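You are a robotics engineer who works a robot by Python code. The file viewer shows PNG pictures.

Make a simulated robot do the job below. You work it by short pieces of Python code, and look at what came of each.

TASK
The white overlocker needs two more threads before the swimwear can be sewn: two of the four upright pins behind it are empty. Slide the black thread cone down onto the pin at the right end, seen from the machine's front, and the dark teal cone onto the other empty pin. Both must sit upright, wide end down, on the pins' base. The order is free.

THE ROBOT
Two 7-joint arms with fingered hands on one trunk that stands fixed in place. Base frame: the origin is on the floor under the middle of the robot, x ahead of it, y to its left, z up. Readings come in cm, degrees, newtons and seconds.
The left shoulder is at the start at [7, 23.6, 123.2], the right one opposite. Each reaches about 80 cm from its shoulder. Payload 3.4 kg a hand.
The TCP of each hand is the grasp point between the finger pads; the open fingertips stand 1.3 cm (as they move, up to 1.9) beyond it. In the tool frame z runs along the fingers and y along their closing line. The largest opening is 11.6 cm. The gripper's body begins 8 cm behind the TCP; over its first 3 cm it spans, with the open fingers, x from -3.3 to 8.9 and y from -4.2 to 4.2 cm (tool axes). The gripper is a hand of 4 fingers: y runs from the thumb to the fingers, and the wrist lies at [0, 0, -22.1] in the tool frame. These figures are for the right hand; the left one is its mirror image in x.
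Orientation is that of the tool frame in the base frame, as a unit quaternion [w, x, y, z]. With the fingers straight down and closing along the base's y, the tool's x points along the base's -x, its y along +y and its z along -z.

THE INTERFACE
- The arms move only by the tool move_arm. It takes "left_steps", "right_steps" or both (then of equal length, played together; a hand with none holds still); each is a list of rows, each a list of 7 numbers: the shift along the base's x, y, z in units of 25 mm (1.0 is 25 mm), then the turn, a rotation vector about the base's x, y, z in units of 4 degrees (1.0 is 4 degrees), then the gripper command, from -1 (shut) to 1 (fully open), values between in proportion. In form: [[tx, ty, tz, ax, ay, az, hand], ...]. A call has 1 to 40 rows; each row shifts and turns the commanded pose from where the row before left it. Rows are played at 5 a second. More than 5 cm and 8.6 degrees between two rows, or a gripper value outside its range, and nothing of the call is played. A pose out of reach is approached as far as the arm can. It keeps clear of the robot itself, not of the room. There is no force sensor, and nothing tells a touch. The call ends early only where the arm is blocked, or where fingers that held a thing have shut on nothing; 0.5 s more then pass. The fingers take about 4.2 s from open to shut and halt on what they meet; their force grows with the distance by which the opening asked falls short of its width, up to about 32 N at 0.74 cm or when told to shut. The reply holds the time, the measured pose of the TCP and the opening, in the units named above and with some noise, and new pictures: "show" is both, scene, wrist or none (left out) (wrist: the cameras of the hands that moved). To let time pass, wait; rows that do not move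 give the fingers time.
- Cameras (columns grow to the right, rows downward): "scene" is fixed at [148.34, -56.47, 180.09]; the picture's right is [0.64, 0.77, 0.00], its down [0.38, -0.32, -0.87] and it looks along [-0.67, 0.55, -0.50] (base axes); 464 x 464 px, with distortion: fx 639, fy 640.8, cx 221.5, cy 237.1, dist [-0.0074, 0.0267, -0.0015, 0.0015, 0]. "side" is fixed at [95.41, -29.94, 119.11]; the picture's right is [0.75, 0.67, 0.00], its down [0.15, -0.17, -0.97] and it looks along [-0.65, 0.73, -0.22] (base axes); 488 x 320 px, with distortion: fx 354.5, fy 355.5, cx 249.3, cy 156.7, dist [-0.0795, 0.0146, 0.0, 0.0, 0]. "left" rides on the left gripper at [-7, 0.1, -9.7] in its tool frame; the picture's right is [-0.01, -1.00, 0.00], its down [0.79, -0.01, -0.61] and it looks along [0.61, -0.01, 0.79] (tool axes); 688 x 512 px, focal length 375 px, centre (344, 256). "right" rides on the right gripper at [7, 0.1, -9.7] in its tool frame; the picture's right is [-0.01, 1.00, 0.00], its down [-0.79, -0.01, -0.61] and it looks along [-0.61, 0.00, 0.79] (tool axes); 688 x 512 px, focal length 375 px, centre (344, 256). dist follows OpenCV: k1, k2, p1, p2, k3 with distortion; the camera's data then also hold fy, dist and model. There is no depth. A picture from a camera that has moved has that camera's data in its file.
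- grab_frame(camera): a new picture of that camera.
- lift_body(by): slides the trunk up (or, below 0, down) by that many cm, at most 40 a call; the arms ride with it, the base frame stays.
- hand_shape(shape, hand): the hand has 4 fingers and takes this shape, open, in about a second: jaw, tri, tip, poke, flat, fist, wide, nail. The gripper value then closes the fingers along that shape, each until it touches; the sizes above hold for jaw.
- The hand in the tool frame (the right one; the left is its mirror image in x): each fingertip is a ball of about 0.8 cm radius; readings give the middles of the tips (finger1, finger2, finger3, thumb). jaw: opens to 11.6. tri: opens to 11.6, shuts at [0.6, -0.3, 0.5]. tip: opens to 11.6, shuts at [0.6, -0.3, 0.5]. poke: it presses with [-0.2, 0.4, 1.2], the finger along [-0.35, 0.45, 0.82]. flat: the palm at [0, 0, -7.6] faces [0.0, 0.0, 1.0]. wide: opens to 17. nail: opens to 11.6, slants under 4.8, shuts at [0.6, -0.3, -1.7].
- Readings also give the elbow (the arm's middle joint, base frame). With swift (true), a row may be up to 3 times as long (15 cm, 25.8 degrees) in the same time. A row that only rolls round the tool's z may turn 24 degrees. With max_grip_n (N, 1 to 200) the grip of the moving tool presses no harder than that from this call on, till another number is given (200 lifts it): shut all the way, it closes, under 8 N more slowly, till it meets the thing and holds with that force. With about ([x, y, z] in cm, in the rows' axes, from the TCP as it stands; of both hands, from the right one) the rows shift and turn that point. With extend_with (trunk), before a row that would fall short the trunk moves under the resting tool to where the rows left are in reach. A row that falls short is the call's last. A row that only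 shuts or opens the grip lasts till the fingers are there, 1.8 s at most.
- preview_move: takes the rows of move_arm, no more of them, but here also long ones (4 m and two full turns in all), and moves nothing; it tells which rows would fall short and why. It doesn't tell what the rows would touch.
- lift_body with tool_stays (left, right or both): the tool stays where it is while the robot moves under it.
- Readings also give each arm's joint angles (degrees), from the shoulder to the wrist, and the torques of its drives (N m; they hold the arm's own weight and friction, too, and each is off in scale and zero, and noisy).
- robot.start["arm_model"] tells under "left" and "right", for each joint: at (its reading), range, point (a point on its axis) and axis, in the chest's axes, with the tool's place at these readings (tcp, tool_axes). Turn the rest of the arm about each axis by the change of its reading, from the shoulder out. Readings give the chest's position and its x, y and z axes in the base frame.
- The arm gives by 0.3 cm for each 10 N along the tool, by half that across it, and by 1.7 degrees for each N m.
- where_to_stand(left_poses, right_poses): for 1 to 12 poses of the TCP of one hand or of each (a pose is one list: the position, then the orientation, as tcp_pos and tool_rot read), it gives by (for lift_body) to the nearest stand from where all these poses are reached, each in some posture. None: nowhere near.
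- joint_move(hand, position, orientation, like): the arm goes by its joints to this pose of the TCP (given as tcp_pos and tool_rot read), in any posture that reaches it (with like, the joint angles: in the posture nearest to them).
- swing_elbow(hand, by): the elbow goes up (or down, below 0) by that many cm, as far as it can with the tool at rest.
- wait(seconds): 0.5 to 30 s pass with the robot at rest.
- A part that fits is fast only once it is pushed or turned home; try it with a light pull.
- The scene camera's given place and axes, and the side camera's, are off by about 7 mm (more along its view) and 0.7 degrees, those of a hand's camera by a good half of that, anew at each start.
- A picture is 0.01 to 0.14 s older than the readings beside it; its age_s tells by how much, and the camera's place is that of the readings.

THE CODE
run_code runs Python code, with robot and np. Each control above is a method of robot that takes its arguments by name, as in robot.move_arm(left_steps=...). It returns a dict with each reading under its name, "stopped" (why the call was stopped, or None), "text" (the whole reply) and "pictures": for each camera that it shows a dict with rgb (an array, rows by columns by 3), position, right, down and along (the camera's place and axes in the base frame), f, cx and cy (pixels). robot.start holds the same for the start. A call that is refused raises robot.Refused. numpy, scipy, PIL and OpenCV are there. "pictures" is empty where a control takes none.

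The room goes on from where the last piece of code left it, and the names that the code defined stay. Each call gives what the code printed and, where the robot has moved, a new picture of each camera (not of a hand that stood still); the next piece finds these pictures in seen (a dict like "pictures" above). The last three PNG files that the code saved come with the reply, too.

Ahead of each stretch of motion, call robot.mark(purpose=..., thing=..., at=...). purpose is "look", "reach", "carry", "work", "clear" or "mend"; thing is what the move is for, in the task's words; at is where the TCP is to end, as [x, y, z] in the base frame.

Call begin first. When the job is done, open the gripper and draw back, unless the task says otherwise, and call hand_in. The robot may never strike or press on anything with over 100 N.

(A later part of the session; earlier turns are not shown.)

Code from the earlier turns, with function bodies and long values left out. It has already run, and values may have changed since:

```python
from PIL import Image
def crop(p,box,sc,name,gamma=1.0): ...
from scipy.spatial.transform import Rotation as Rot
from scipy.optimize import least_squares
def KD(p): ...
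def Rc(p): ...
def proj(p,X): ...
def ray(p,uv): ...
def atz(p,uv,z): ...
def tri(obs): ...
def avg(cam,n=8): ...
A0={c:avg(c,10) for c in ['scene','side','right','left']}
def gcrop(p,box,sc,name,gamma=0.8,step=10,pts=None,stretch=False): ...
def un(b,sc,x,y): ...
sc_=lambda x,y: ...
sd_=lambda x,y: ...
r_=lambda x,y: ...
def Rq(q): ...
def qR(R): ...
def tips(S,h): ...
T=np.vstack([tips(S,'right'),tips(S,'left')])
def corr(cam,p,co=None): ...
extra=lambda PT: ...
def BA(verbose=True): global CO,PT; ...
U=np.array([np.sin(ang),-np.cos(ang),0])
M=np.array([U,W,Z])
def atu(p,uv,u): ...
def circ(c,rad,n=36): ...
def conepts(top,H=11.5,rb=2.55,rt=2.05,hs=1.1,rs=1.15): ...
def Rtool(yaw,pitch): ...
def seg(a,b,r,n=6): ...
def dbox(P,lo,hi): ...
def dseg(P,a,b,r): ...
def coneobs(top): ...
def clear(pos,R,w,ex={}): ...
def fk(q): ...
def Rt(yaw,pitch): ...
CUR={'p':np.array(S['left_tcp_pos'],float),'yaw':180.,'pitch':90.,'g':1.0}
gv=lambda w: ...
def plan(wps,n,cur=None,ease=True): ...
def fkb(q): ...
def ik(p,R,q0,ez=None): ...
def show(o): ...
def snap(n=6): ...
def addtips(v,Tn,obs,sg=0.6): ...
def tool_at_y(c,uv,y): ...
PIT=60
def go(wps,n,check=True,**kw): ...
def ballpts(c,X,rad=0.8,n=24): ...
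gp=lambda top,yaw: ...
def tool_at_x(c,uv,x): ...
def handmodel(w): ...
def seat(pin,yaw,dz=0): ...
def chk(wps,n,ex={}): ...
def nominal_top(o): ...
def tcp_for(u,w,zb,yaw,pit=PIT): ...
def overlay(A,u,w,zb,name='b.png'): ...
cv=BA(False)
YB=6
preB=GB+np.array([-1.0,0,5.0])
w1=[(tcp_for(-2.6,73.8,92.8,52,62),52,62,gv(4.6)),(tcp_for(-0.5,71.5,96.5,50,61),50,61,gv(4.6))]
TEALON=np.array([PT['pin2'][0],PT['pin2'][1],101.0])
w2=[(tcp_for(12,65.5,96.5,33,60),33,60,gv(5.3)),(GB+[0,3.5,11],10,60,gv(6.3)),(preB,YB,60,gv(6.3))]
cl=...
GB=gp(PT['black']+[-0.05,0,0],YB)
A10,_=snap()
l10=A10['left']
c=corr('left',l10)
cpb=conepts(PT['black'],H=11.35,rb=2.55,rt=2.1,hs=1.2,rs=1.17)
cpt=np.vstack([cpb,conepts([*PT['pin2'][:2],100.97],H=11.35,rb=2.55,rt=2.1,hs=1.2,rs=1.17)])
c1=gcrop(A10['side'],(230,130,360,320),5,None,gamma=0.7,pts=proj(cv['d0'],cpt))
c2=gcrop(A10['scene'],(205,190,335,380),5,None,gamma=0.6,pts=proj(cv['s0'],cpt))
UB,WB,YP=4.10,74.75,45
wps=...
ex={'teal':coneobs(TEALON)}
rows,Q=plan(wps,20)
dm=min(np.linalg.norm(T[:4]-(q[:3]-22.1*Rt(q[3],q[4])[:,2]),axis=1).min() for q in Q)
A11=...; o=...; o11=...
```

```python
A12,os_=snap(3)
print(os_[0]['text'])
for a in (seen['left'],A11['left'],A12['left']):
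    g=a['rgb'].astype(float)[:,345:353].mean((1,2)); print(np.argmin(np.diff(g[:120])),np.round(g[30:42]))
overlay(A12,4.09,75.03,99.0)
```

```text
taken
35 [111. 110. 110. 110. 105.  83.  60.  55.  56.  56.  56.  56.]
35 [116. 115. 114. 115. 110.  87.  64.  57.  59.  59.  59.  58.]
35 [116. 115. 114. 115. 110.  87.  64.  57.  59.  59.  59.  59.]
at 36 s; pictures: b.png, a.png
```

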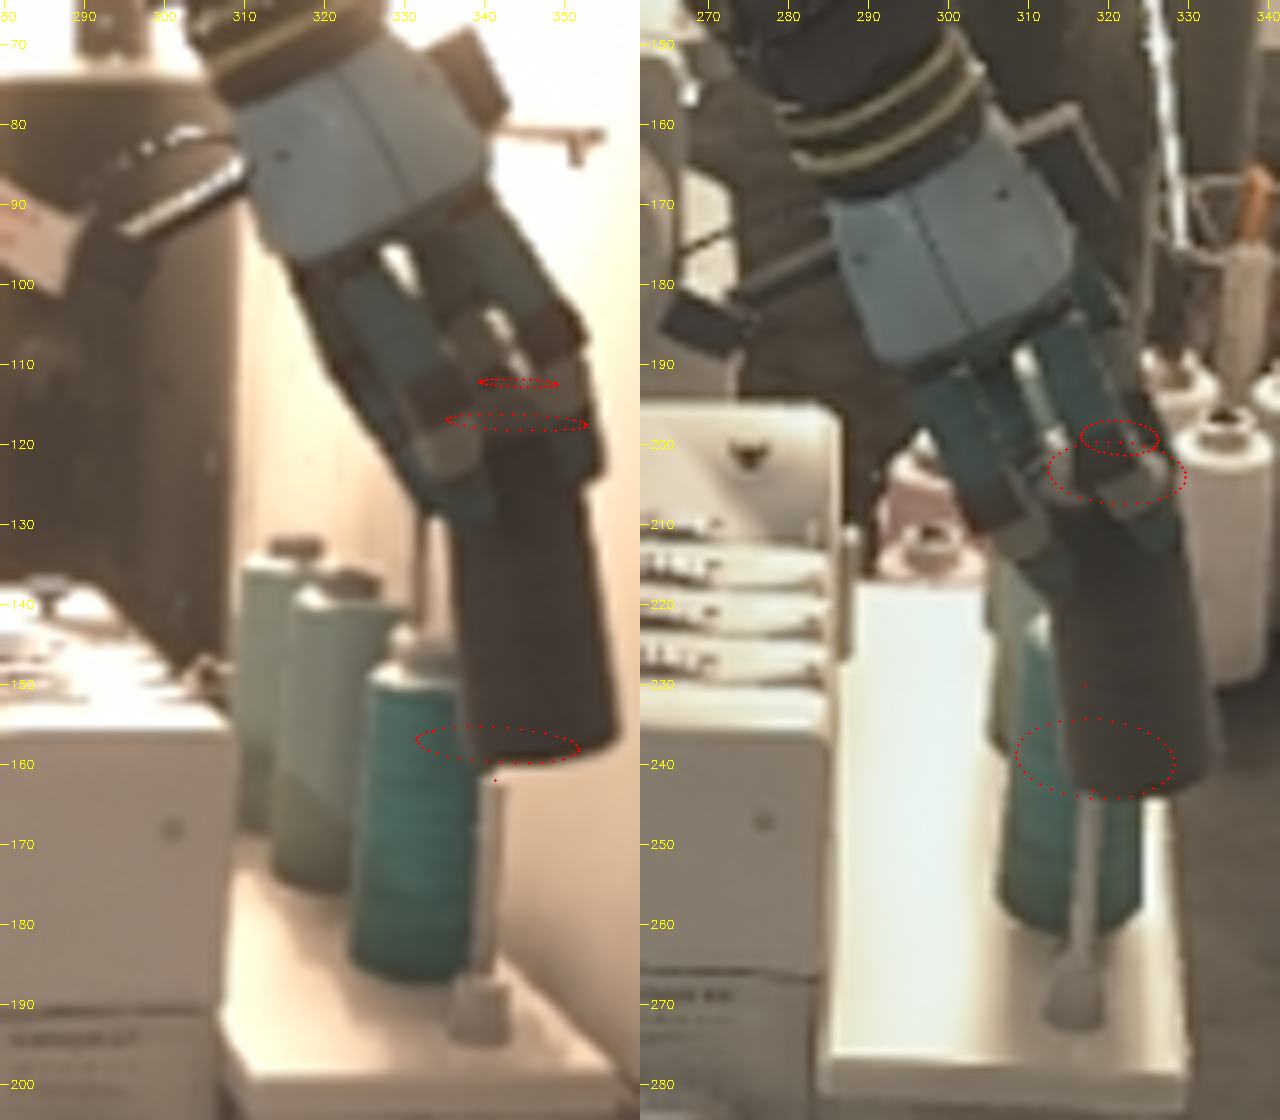

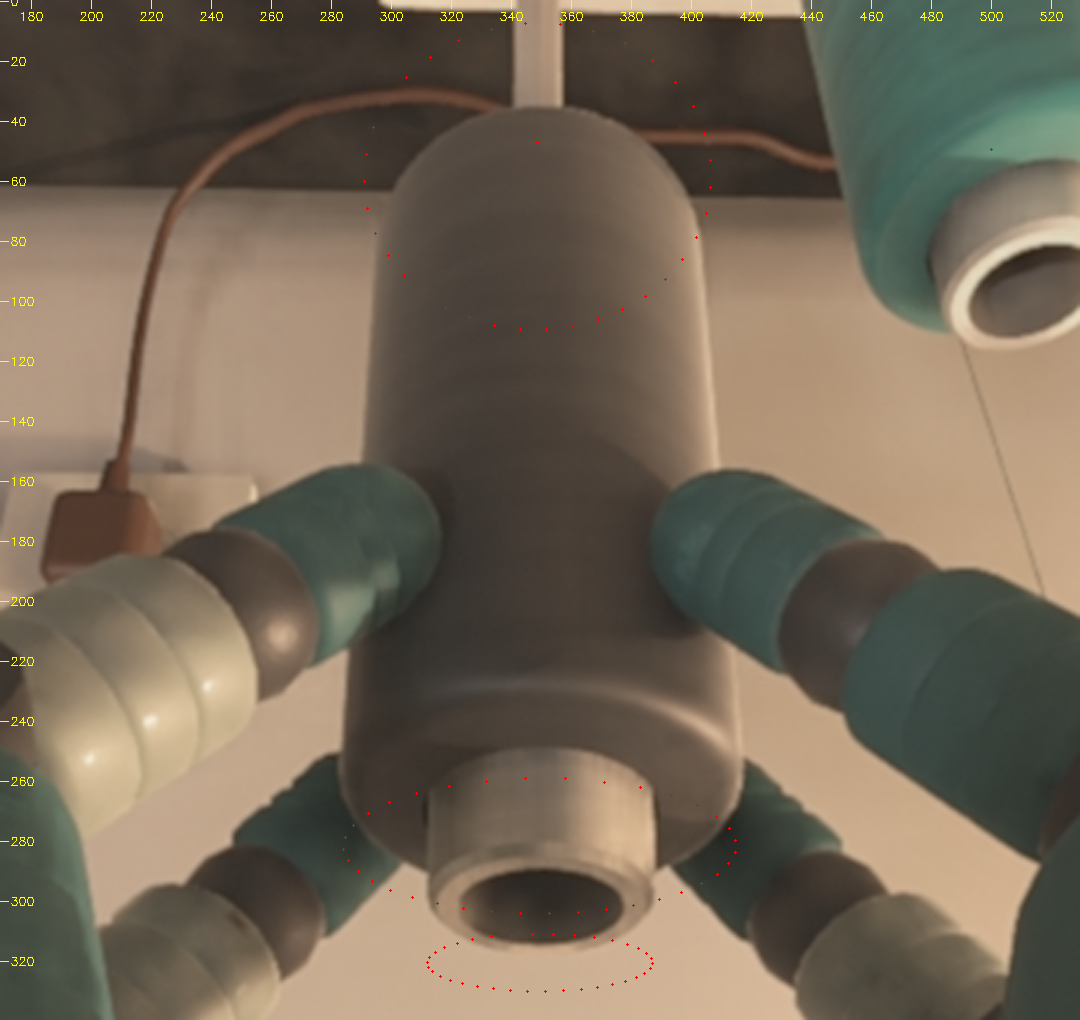

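```python
c11=corr('left',A11['left'])
def cone3d(x):
    b=M.T@x[:3];Rr=Rot.from_rotvec(U*np.radians(x[3])).as_matrix()
    f=lambda r_,h:b+circ([0,0,h],r_,180)@Rr.T
    return f(2.5,0),f(2.1,10.15),f(1.17,11.35),b+Rr@[0,0,11.35],b+Rr@[0,0,-.35],Rr
def f(x):
    B,Tt,St,top,_,_=cone3d(x)
    a=proj(c11,B);t=proj(c11,top)[0];st=proj(c11,St);sd=proj(cv['d0'],B);sc=proj(cv['s0'],B)
    return np.array([(a[:,1].min()-34.5)/2,((a[:,0].min()+a[:,0].max())/2-349.2)/1,(t[1]-301.8)/2,(np.ptp(st[:,0])-76)/.7,(np.ptp(st[:,1])-34)/1.5,(sd[:,0].max()-357.1)/.4,(sd[:,1].max()-160.4)/.4,(sc[:,0].max()-334.2)/.4,(sc[:,0].min()-314.8)/.4,(sc[:,1].max()-244.2)/.4])
ft=least_squares(f,[4.1,76.5,99,10]);print(ft.x,ft.fun)
B,Tt,St,top,bot,Rr=cone3d(ft.x);print(M@top,M@bot)
allp=np.vstack([B[::5],Tt[::5],St[::5]])
gcrop(A11['left'],(250,0,450,340),3,'a.png',gamma=0.7,pts=proj(c11,allp),step=20)
R11=Rq(o11['left_tool_rot']);p11=np.array(o11['left_tcp_pos'])
bt=R11.T@(bot-p11);ax=R11.T@Rr[:,2];print(bt,ax,'upright at pitch',61.5+ft.x[3])
def tcp_b(u,w,z,pit,yaw=45): return M.T@np.array([u,w,z])-Rt(yaw,pit)@bt
for z in[98.4,97,96,95,94,93,92,91,89.26]:
    print(z,[(pit,clear(tcp_b(4.09,75.03,z,pit),Rt(45,pit),2.8,ex)[0]) for pit in(62,64,66,68,70,72,74)])
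```

```text
[ 3.99 76.55 98.8   9.84] [ 0.29  0.84  1.95  1.1   0.46  0.79  1.72  0.04 -0.97  2.25]
[  3.99  74.61 109.98] [ 3.99 76.61 98.45]
[-2.51 -0.22  9.36] [ 0.32 -0.   -0.95] upright at pitch 71.34376008661773
98.4 [(62, ('box-bar', 2.9)), (64, ('box-bar', 2.2)), (66, ('box-bar', 1.5)), (68, ('box-bar', 0.8)), (70, ('box-bar', 0.2)), (72, ('box-bar', -0.2)), (74, ('box-bar', -0.2))]
97 [(62, ('box-bar', 2.9)), (64, ('box-bar', 2.2)), (66, ('box-bar', 1.5)), (68, ('box-bar', 0.8)), (70, ('box-bar', 0.1)), (72, ('box-bar', -0.5)), (74, ('box-bar', -0.4))]
96 [(62, ('box-bar', 3.0)), (64, ('box-bar', 2.3)), (66, ('box-bar', 1.7)), (68, ('box-bar', 1.0)), (70, ('box-bar', 0.4)), (72, ('box-bar', -0.2)), (74, ('box-bar', -0.6))]
95 [(62, ('box-bar', 3.4)), (64, ('box-bar', 2.8)), (66, ('box-bar', 2.1)), (68, ('box-bar', 1.4)), (70, ('box-bar', 0.7)), (72, ('box-bar', 0.1)), (74, ('box-bar', -0.5))]
94 [(62, ('fing-teal', 3.6)), (64, ('box-bar', 3.2)), (66, ('box-bar', 2.5)), (68, ('box-bar', 1.8)), (70, ('box-bar', 1.1)), (72, ('box-bar', 0.3)), (74, ('box-bar', -0.2))]
93 [(62, ('fing-teal', 3.0)), (64, ('fing-teal', 3.0)), (66, ('box-bar', 2.9)), (68, ('box-bar', 2.2)), (70, ('box-bar', 1.5)), (72, ('box-bar', 0.9)), (74, ('box-bar', 0.8))]
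92 [(62, ('fing-teal', 2.3)), (64, ('fing-teal', 2.2)), (66, ('fing-teal', 2.2)), (68, ('fing-teal', 2.2)), (70, ('fing-teal', 2.2)), (72, ('box-bar', 1.9)), (74, ('wrist-bar', 1.6))]
91 [(62, ('fing-teal', 1.6)), (64, ('fing-teal', 1.6)), (66, ('fing-teal', 1.6)), (68, ('fing-teal', 1.6)), (70, ('fing-teal', 1.6)), (72, ('fing-teal', 1.7)), (74, ('fing-teal', 1.5))]
89.26 [(62, ('fing-teal', 0.8)), (64, ('fing-teal', 0.7)), (66, ('fing-teal', 0.7)), (68, ('fing-teal', 0.7)), (70, ('fing-teal', 0.7)), (72, ('fing-teal', 0.7)), (74, ('fing-teal', 0.8))]
at 36 s; pictures: a.png
```

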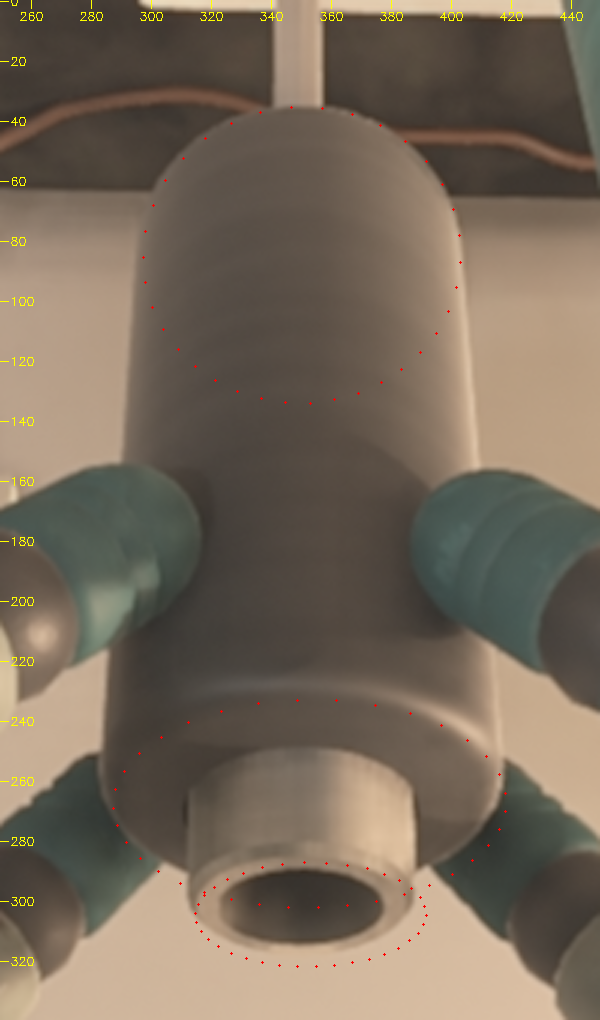

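```python
bot=M.T@np.array([4.05,76.6,98.5])
bt=Rt(45,61.5).T@(bot-CUR['p']-np.array([0,-0.08,-0.07]))
robot.mark(purpose='mend',thing='black thread cone',at=tcp_b(4.09,75.0,98.5,66).tolist())
o=go([(tcp_b(4.09,75.0,98.5,66),45,66,-1)],4)
A13,_=snap(4);o13=o
g=A13['left']['rgb'].astype(float)[:,345:353].mean((1,2)); print(np.argmin(np.diff(g[:120])),np.round(g[30:46]))
overlay(A13,4.09,75.03,98.85)
```

```text
None t 36.7
left_tcp_pos [54.66, 49.32, 108.06]
left_width 2.81
left_fingertips [[-1.87, 1.81, 0.46], [1.9, 2.25, 0.43], [1.9, -2.21, 0.38], [-1.93, -1.9, 0.25]]
left_joint angles [92.9, 71.3, -84.5, 88.1, 69.3, -86.6, -29.0]
left_joint torques [14.75, -0.96, 5.65, -0.02, -0.36, 0.12, 0.03]
left_elbow [18.39, 48.65, 124.34]
chest position [0.41, 0.13, 123.33]
pos err [-0.18  0.05 -0.05] rot err [0.25 0.12 0.01]
35 [125. 124. 125. 126. 126. 113.  82.  63.  63.  63.  63.  62.  62.  61.  61.  61.]
at 37 s; pictures: scene, left, side, b.png, a.png
```

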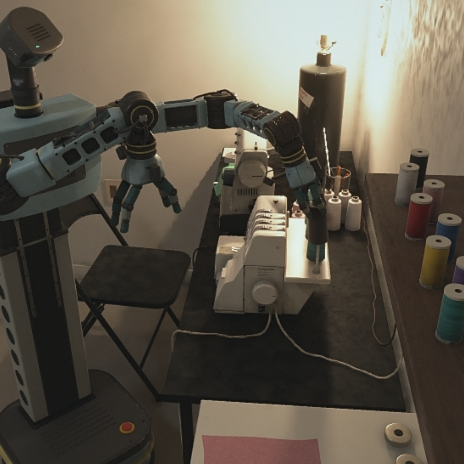

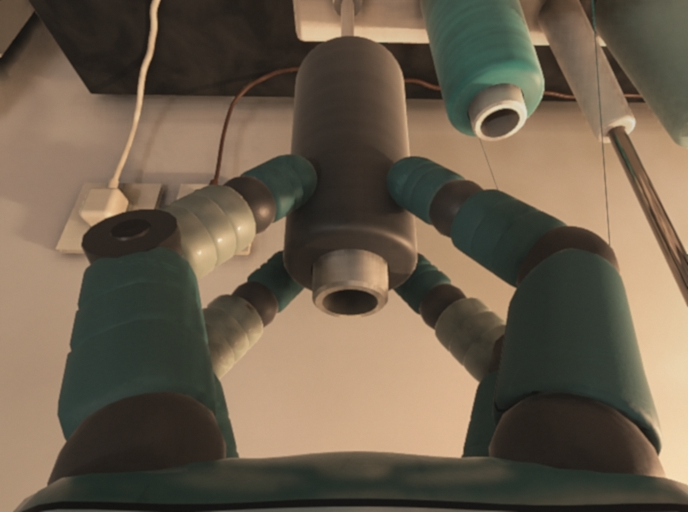

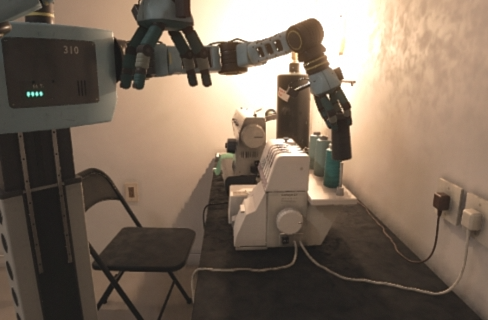

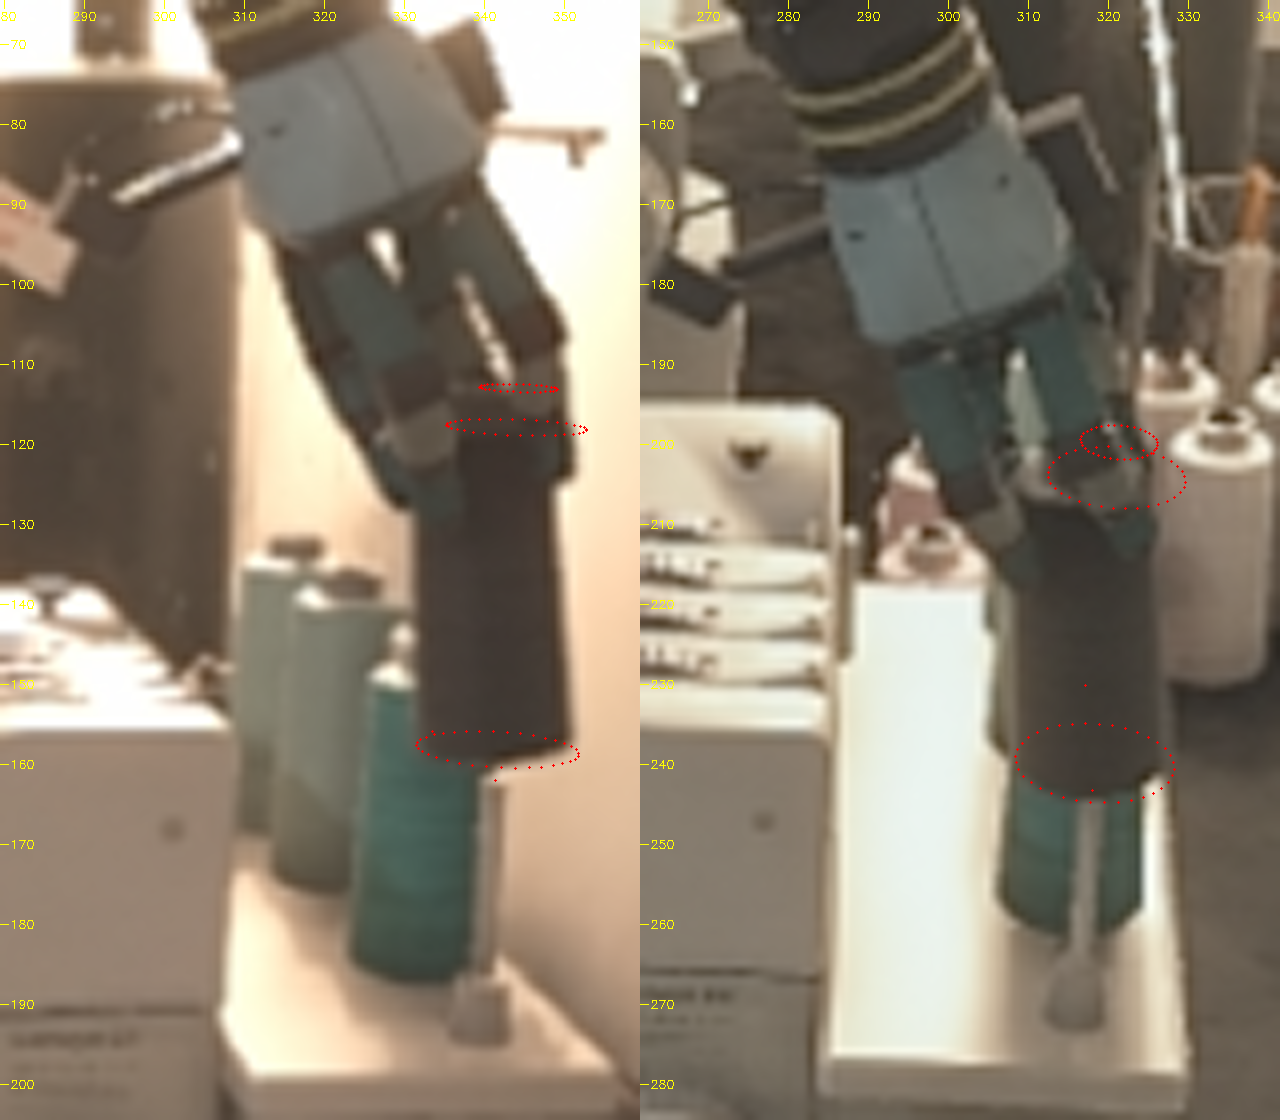

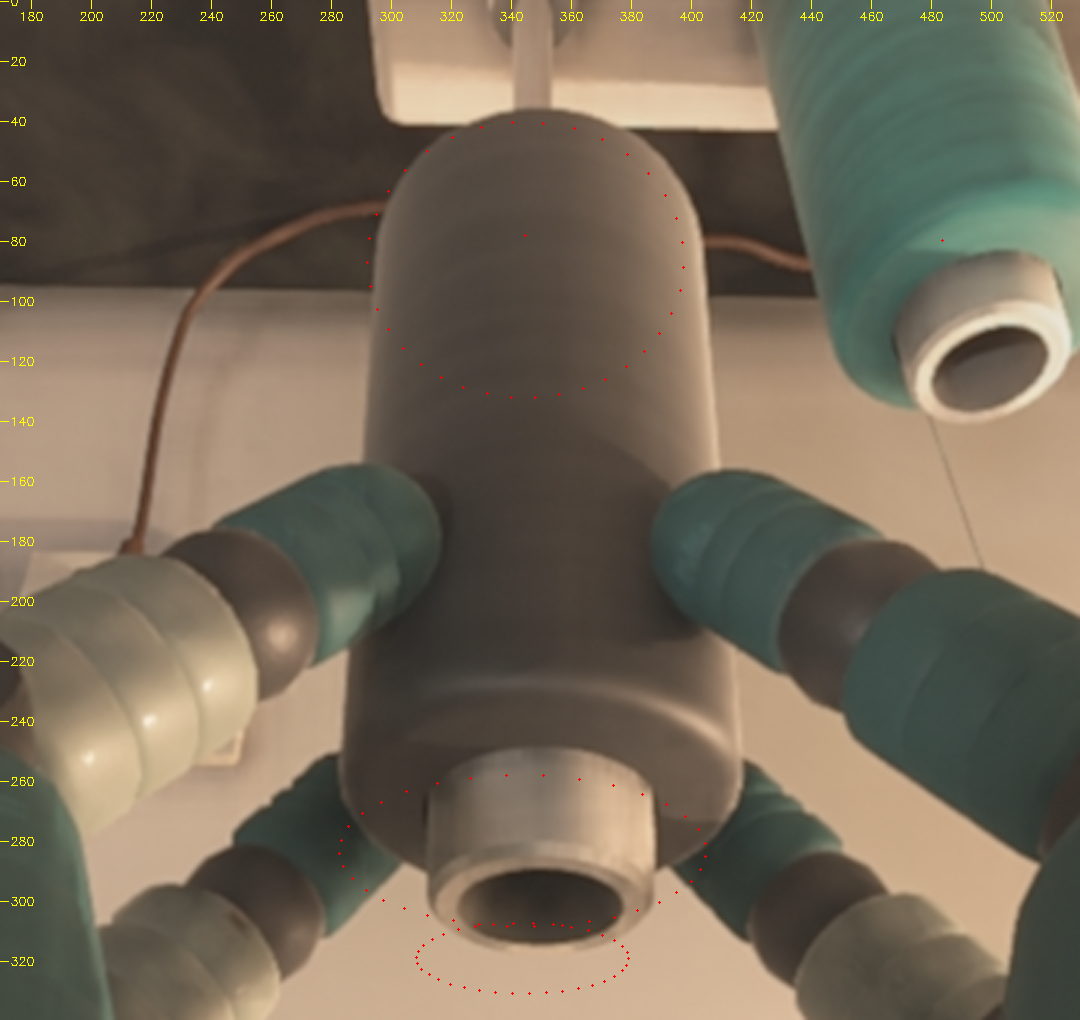

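```python
UB,WB=4.16,75.14
wps=[(tcp_b(UB,WB,97.6,66),45,66,-1),(tcp_b(UB,WB+.05,94,67),45,67,-1),(tcp_b(UB,WB,92,70),45,70,-1),(tcp_b(UB,WB-.03,90.6,71.2),45,71.2,-1),(tcp_b(UB,WB-.03,89.2,71.3),45,71.3,-1)]
rows,Q=plan(wps,15)
print([clear(q[:3],Rt(q[3],q[4]),2.8,ex)[0] for q in Q])
robot.mark(purpose='carry',thing='black thread cone',at=wps[-1][0].tolist())
o=go(wps,15)
A14,_=snap(4);o14=o
overlay(A14,4.09,75.03,89.61)
```

```text
[('box-bar', 1.5), ('box-bar', 1.4), ('box-bar', 1.3), ('box-bar', 1.2), ('box-bar', 1.3), ('box-bar', 1.5), ('box-bar', 1.7), ('box-bar', 1.9), ('box-bar', 1.8), ('box-bar', 1.8), ('box-bar', 2.0), ('fing-teal', 1.8), ('fing-teal', 1.5), ('fing-teal', 1.1), ('fing-teal', 0.8), ('fing-teal', 0.7)]
None t 40.0
left_tcp_pos [55.59, 50.0, 98.93]
left_width 2.72
left_fingertips [[-1.87, 1.81, 0.46], [1.9, 2.25, 0.43], [1.9, -2.21, 0.38], [-1.79, -1.91, 0.34]]
left_joint angles [85.4, 68.1, -89.5, 79.6, 72.6, -75.7, -30.5]
left_joint torques [13.98, 1.7, 5.14, 0.28, -0.26, 0.13, 0.03]
left_elbow [19.82, 48.17, 122.21]
chest position [0.43, 0.13, 123.36]
pos err [-0.01  0.07  0.03] rot err [ 0.09 -0.09  0.28]
at 40 s; pictures: scene, left, side, b.png, a.png
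```

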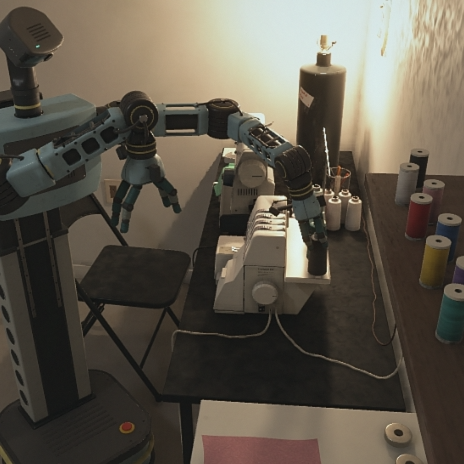

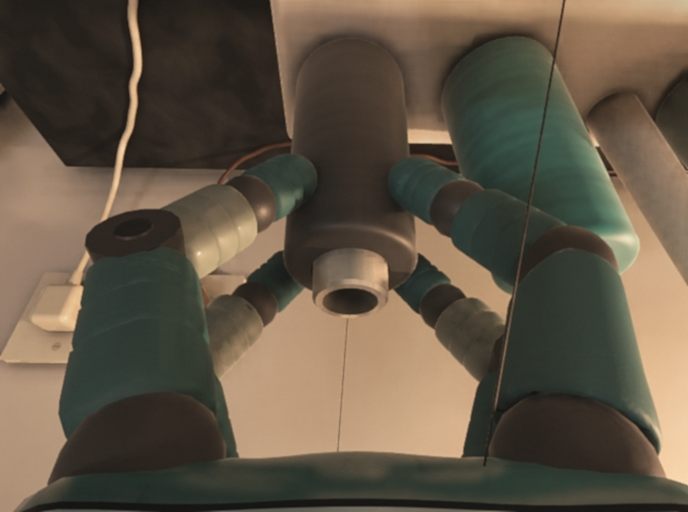

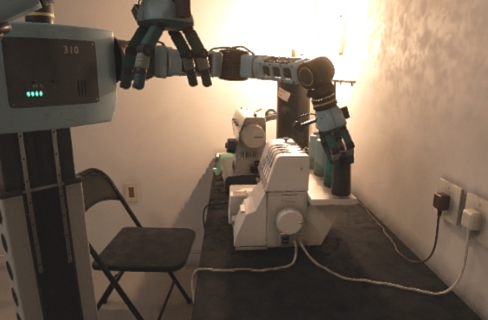

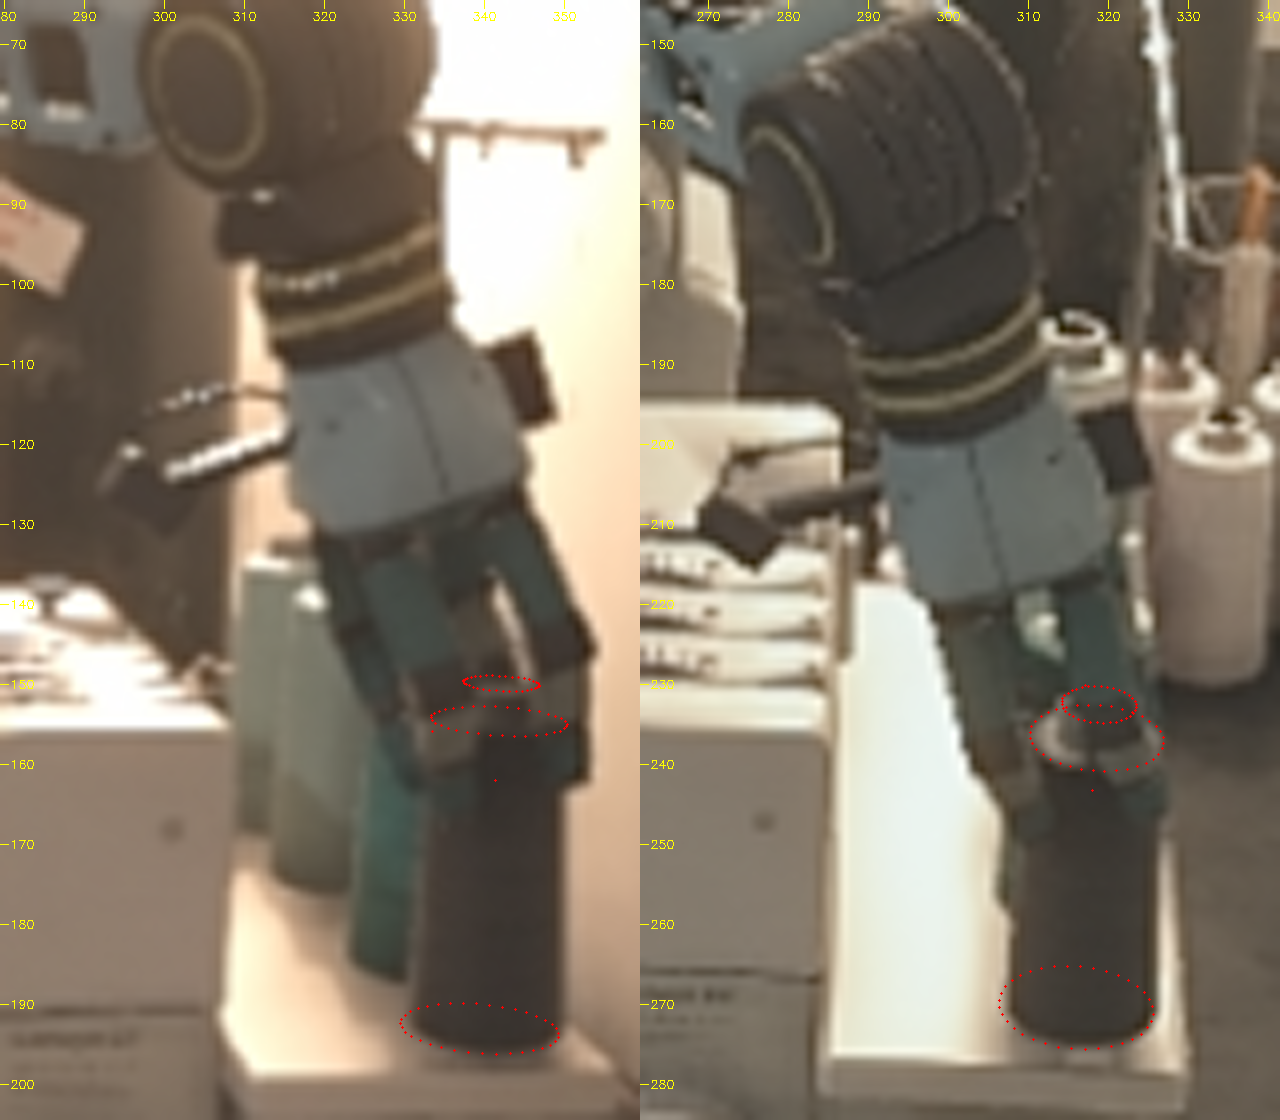

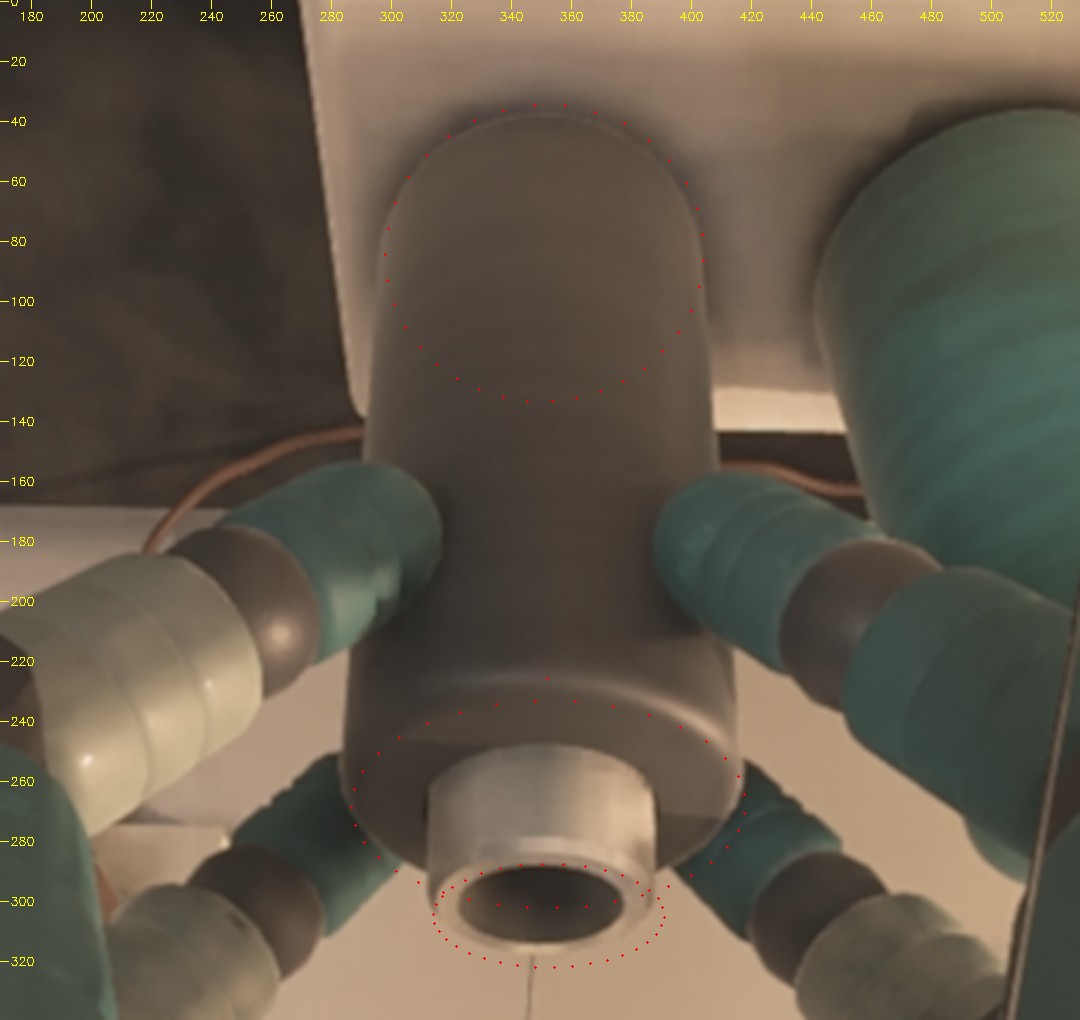

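```python
p0=CUR['p'].copy()
wps=[(p0+M.T@np.array([0,-0.9,3.0]),45,64,gv(3.9)),(p0+M.T@np.array([1.5,-4.0,7.0]),44,61,gv(4.3)),(p0+M.T@np.array([9,-13,15.0]),38,61,gv(9))]
cur=dict(CUR);cur['g']=gv(3.9)
rows,Q=plan(wps,14,cur)
ex2={**ex,'black':coneobs(np.array([*PT['pin1'][:2],100.95]))}
for q in Q: print(M@q[:3],clear(q[:3],Rt(q[3],q[4]),(q[5]+1)*5.8,ex2)[:2],clear(q[:3],Rt(q[3],q[4]),(q[5]+1)*5.8)[0])
rows=[[0,0,0,0,0,0,gv(3.9)]]+rows
t=robot.preview_move(left_steps=rows)['text'];print(t)
if 'every row' in t and min(clear(q[:3],Rt(q[3],q[4]),(q[5]+1)*5.8)[0][1] for q in Q)>1.2:
    robot.mark(purpose='clear',thing='black thread cone',at=wps[-1][0].tolist())
    o=robot.move_arm(left_steps=rows)
    CUR.update(p=Q[-1,:3].copy(),yaw=Q[-1,3],pitch=Q[-1,4],g=Q[-1,5]);show(o)
    A15,_=snap()
    cpt=np.vstack([conepts([*PT[n][:2],100.96],H=11.35,rb=2.5,rt=2.1,hs=1.2,rs=1.17) for n in('pin1','pin2')])
    c1=gcrop(A15['side'],(295,120,365,215),9,None,gamma=0.7,pts=proj(cv['d0'],cpt))
    c2=gcrop(A15['scene'],(275,195,345,290),9,None,gamma=0.7,pts=proj(cv['s0'],cpt))
    Image.fromarray(np.hstack([c1,c2])).save('b.png')
    Image.fromarray(np.hstack([gcrop(a['scene'],(150,100,420,420),2.5,None,gamma=0.7,step=40) for a in(A0,A15)])).save('a.png')
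```

```text
[ 4.27 74.61 98.9 ] [('fing-black', -0.1), ('fing-teal', 0.3)] ('wrist-bar', 3.0)
[ 4.22 74.53 99.38] [('fing-black', -0.1), ('fing-teal', 0.5)] ('wrist-bar', 3.6)
[  4.2   74.28 100.34] [('fing-black', 0.1), ('fing-teal', 1.0)] ('box-bar', 3.6)
[  4.26  73.76 101.75] [('fing-black', 0.9), ('fing-teal', 2.0)] ('box-bar', 3.4)
[  4.53  72.91 103.24] [('fing-black', 2.0), ('fing-teal', 3.3)] ('box-bar', 3.8)
[  5.14  71.64 104.75] [('fing-black', 3.4), ('fing-mach', 4.1)] ('fing-mach', 4.1)
[  5.91  70.41 106.12] [('fing-mach', 4.4), ('fing-black', 4.9)] ('fing-mach', 4.4)
[  6.73  69.27 107.39] [('fing-mach', 5.2), ('fing-black', 6.4)] ('fing-mach', 5.2)
[  7.62  68.09 108.62] [('fing-mach', 6.3), ('fing-bar', 7.3)] ('fing-mach', 6.3)
[  8.57  66.88 109.8 ] [('fing-mach', 7.5), ('fing-bar', 7.9)] ('fing-mach', 7.5)
[  9.6   65.63 110.92] [('fing-mach', 8.6), ('fing-bar', 8.6)] ('fing-mach', 8.6)
[ 10.71  64.34 111.98] [('fing-bar', 9.3), ('fing-mach', 9.8)] ('fing-bar', 9.3)
[ 11.91  63.02 112.96] [('fing-bar', 10.1), ('fing-mach', 10.9)] ('fing-bar', 10.1)
[ 12.8   62.08 113.59] [('fing-bar', 10.9), ('fing-mach', 11.6)] ('fing-bar', 10.9)
[ 13.27  61.61 113.9 ] [('fing-bar', 11.3), ('fing-mach', 12.0)] ('fing-bar', 11.3)
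every row is in reach
left fingertips at the last pose, as now bent (base frame): [[52.7, 32.1, 112.6], [55.6, 33.8, 114.5], [52.9, 37.3, 114.5], [50.5, 35.0, 112.7]]
None t 44.2
left_tcp_pos [52.72, 34.35, 113.88]
left_width 8.78
left_fingertips [[-1.92, 5.31, 0.46], [1.89, 5.3, 0.52], [1.93, -5.15, 0.46], [-1.94, -5.22, 0.42]]
left_joint angles [99.1, 63.5, -82.5, 108.5, 69.5, -99.0, -11.6]
left_joint torques [13.22, -0.71, 5.13, -1.07, -0.38, 0.11, 0.02]
left_elbow [21.47, 46.8, 125.7]
chest position [0.39, 0.16, 123.24]
pos err [-0.11 -0.01 -0.02] rot err [ 0.03 -0.15 -0.14]
at 44 s; pictures: scene, left, side, b.png, a.png
```

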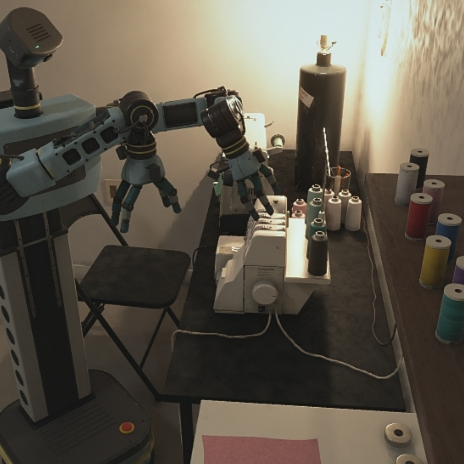

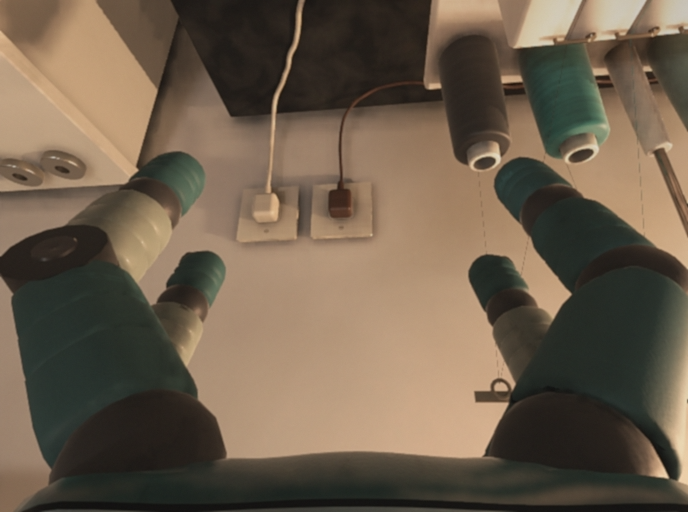

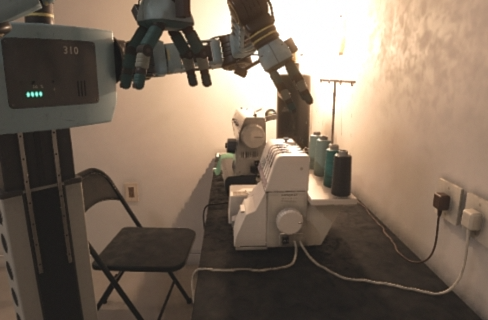

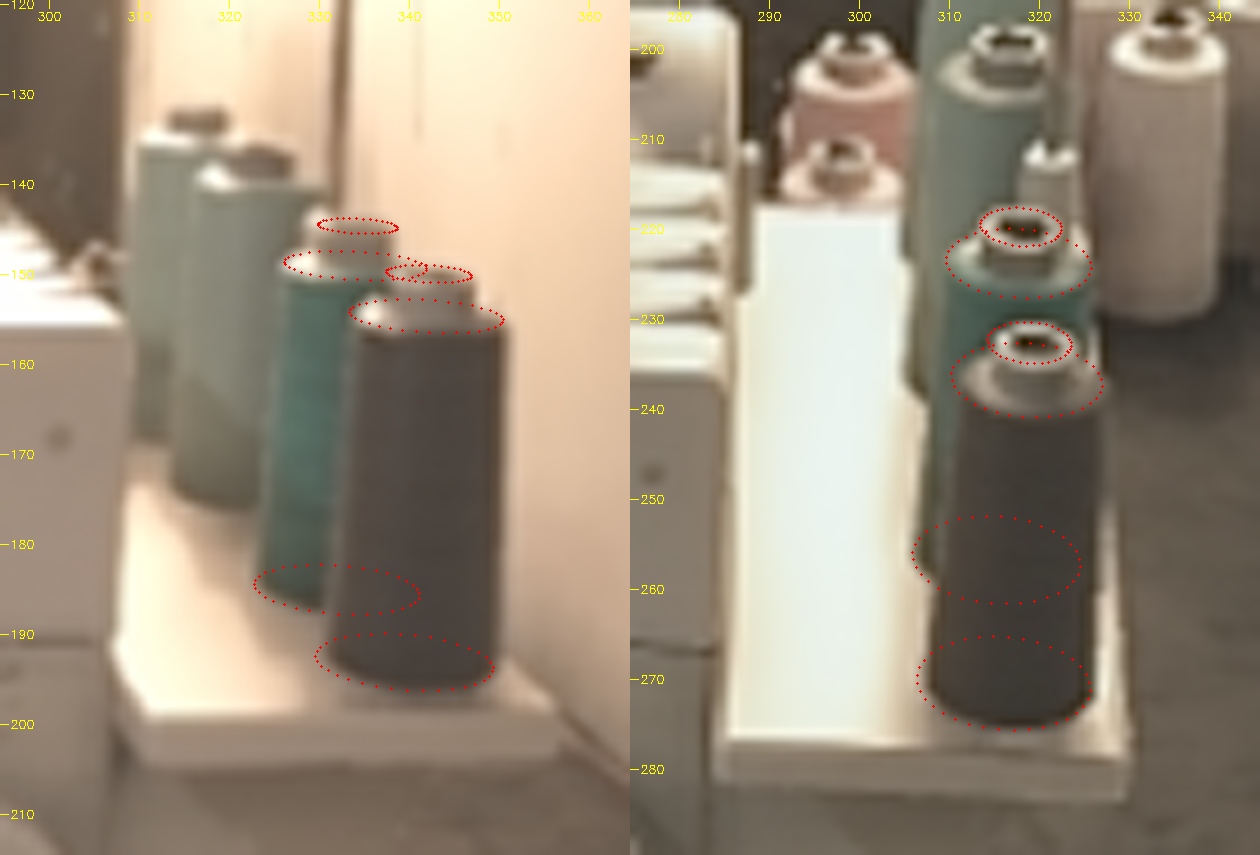

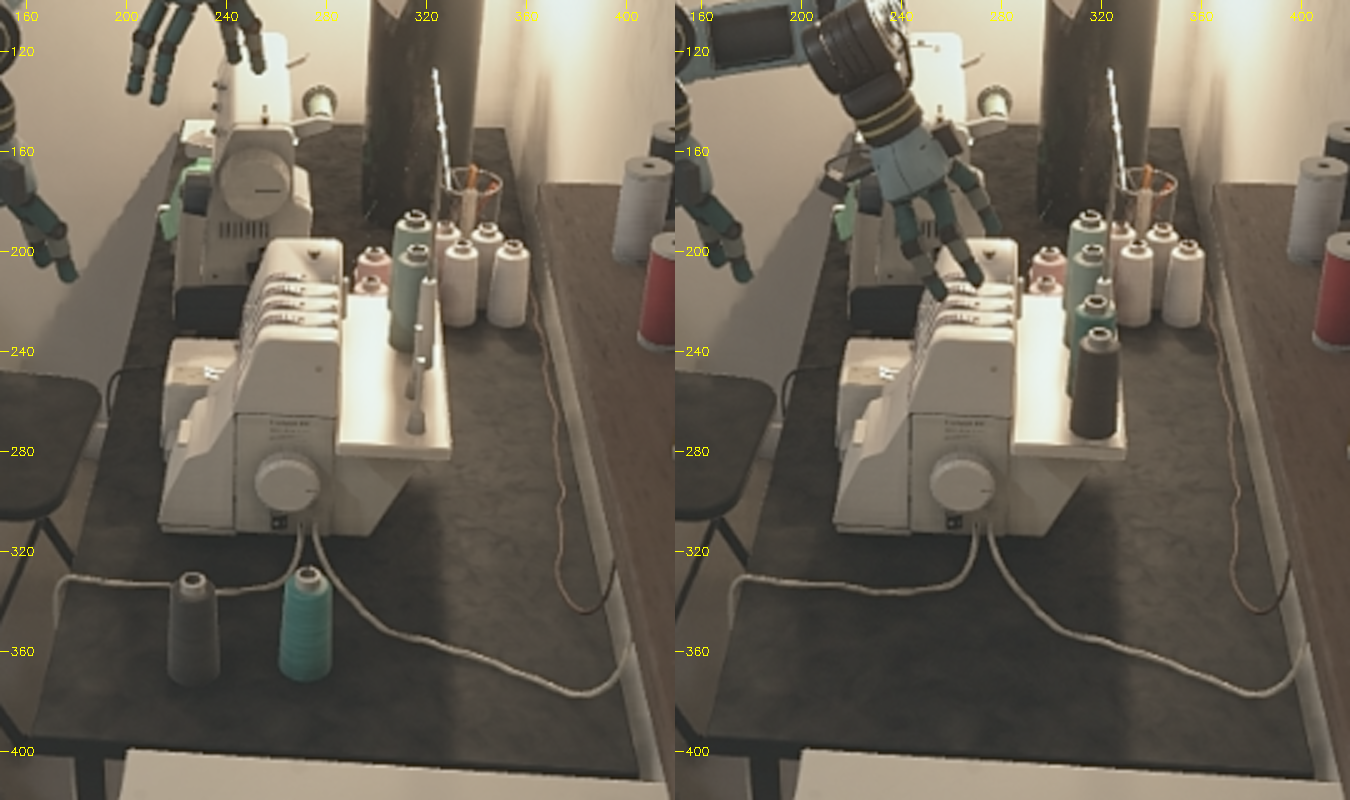

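Request:
hand_in()

```text
Handed in.
```

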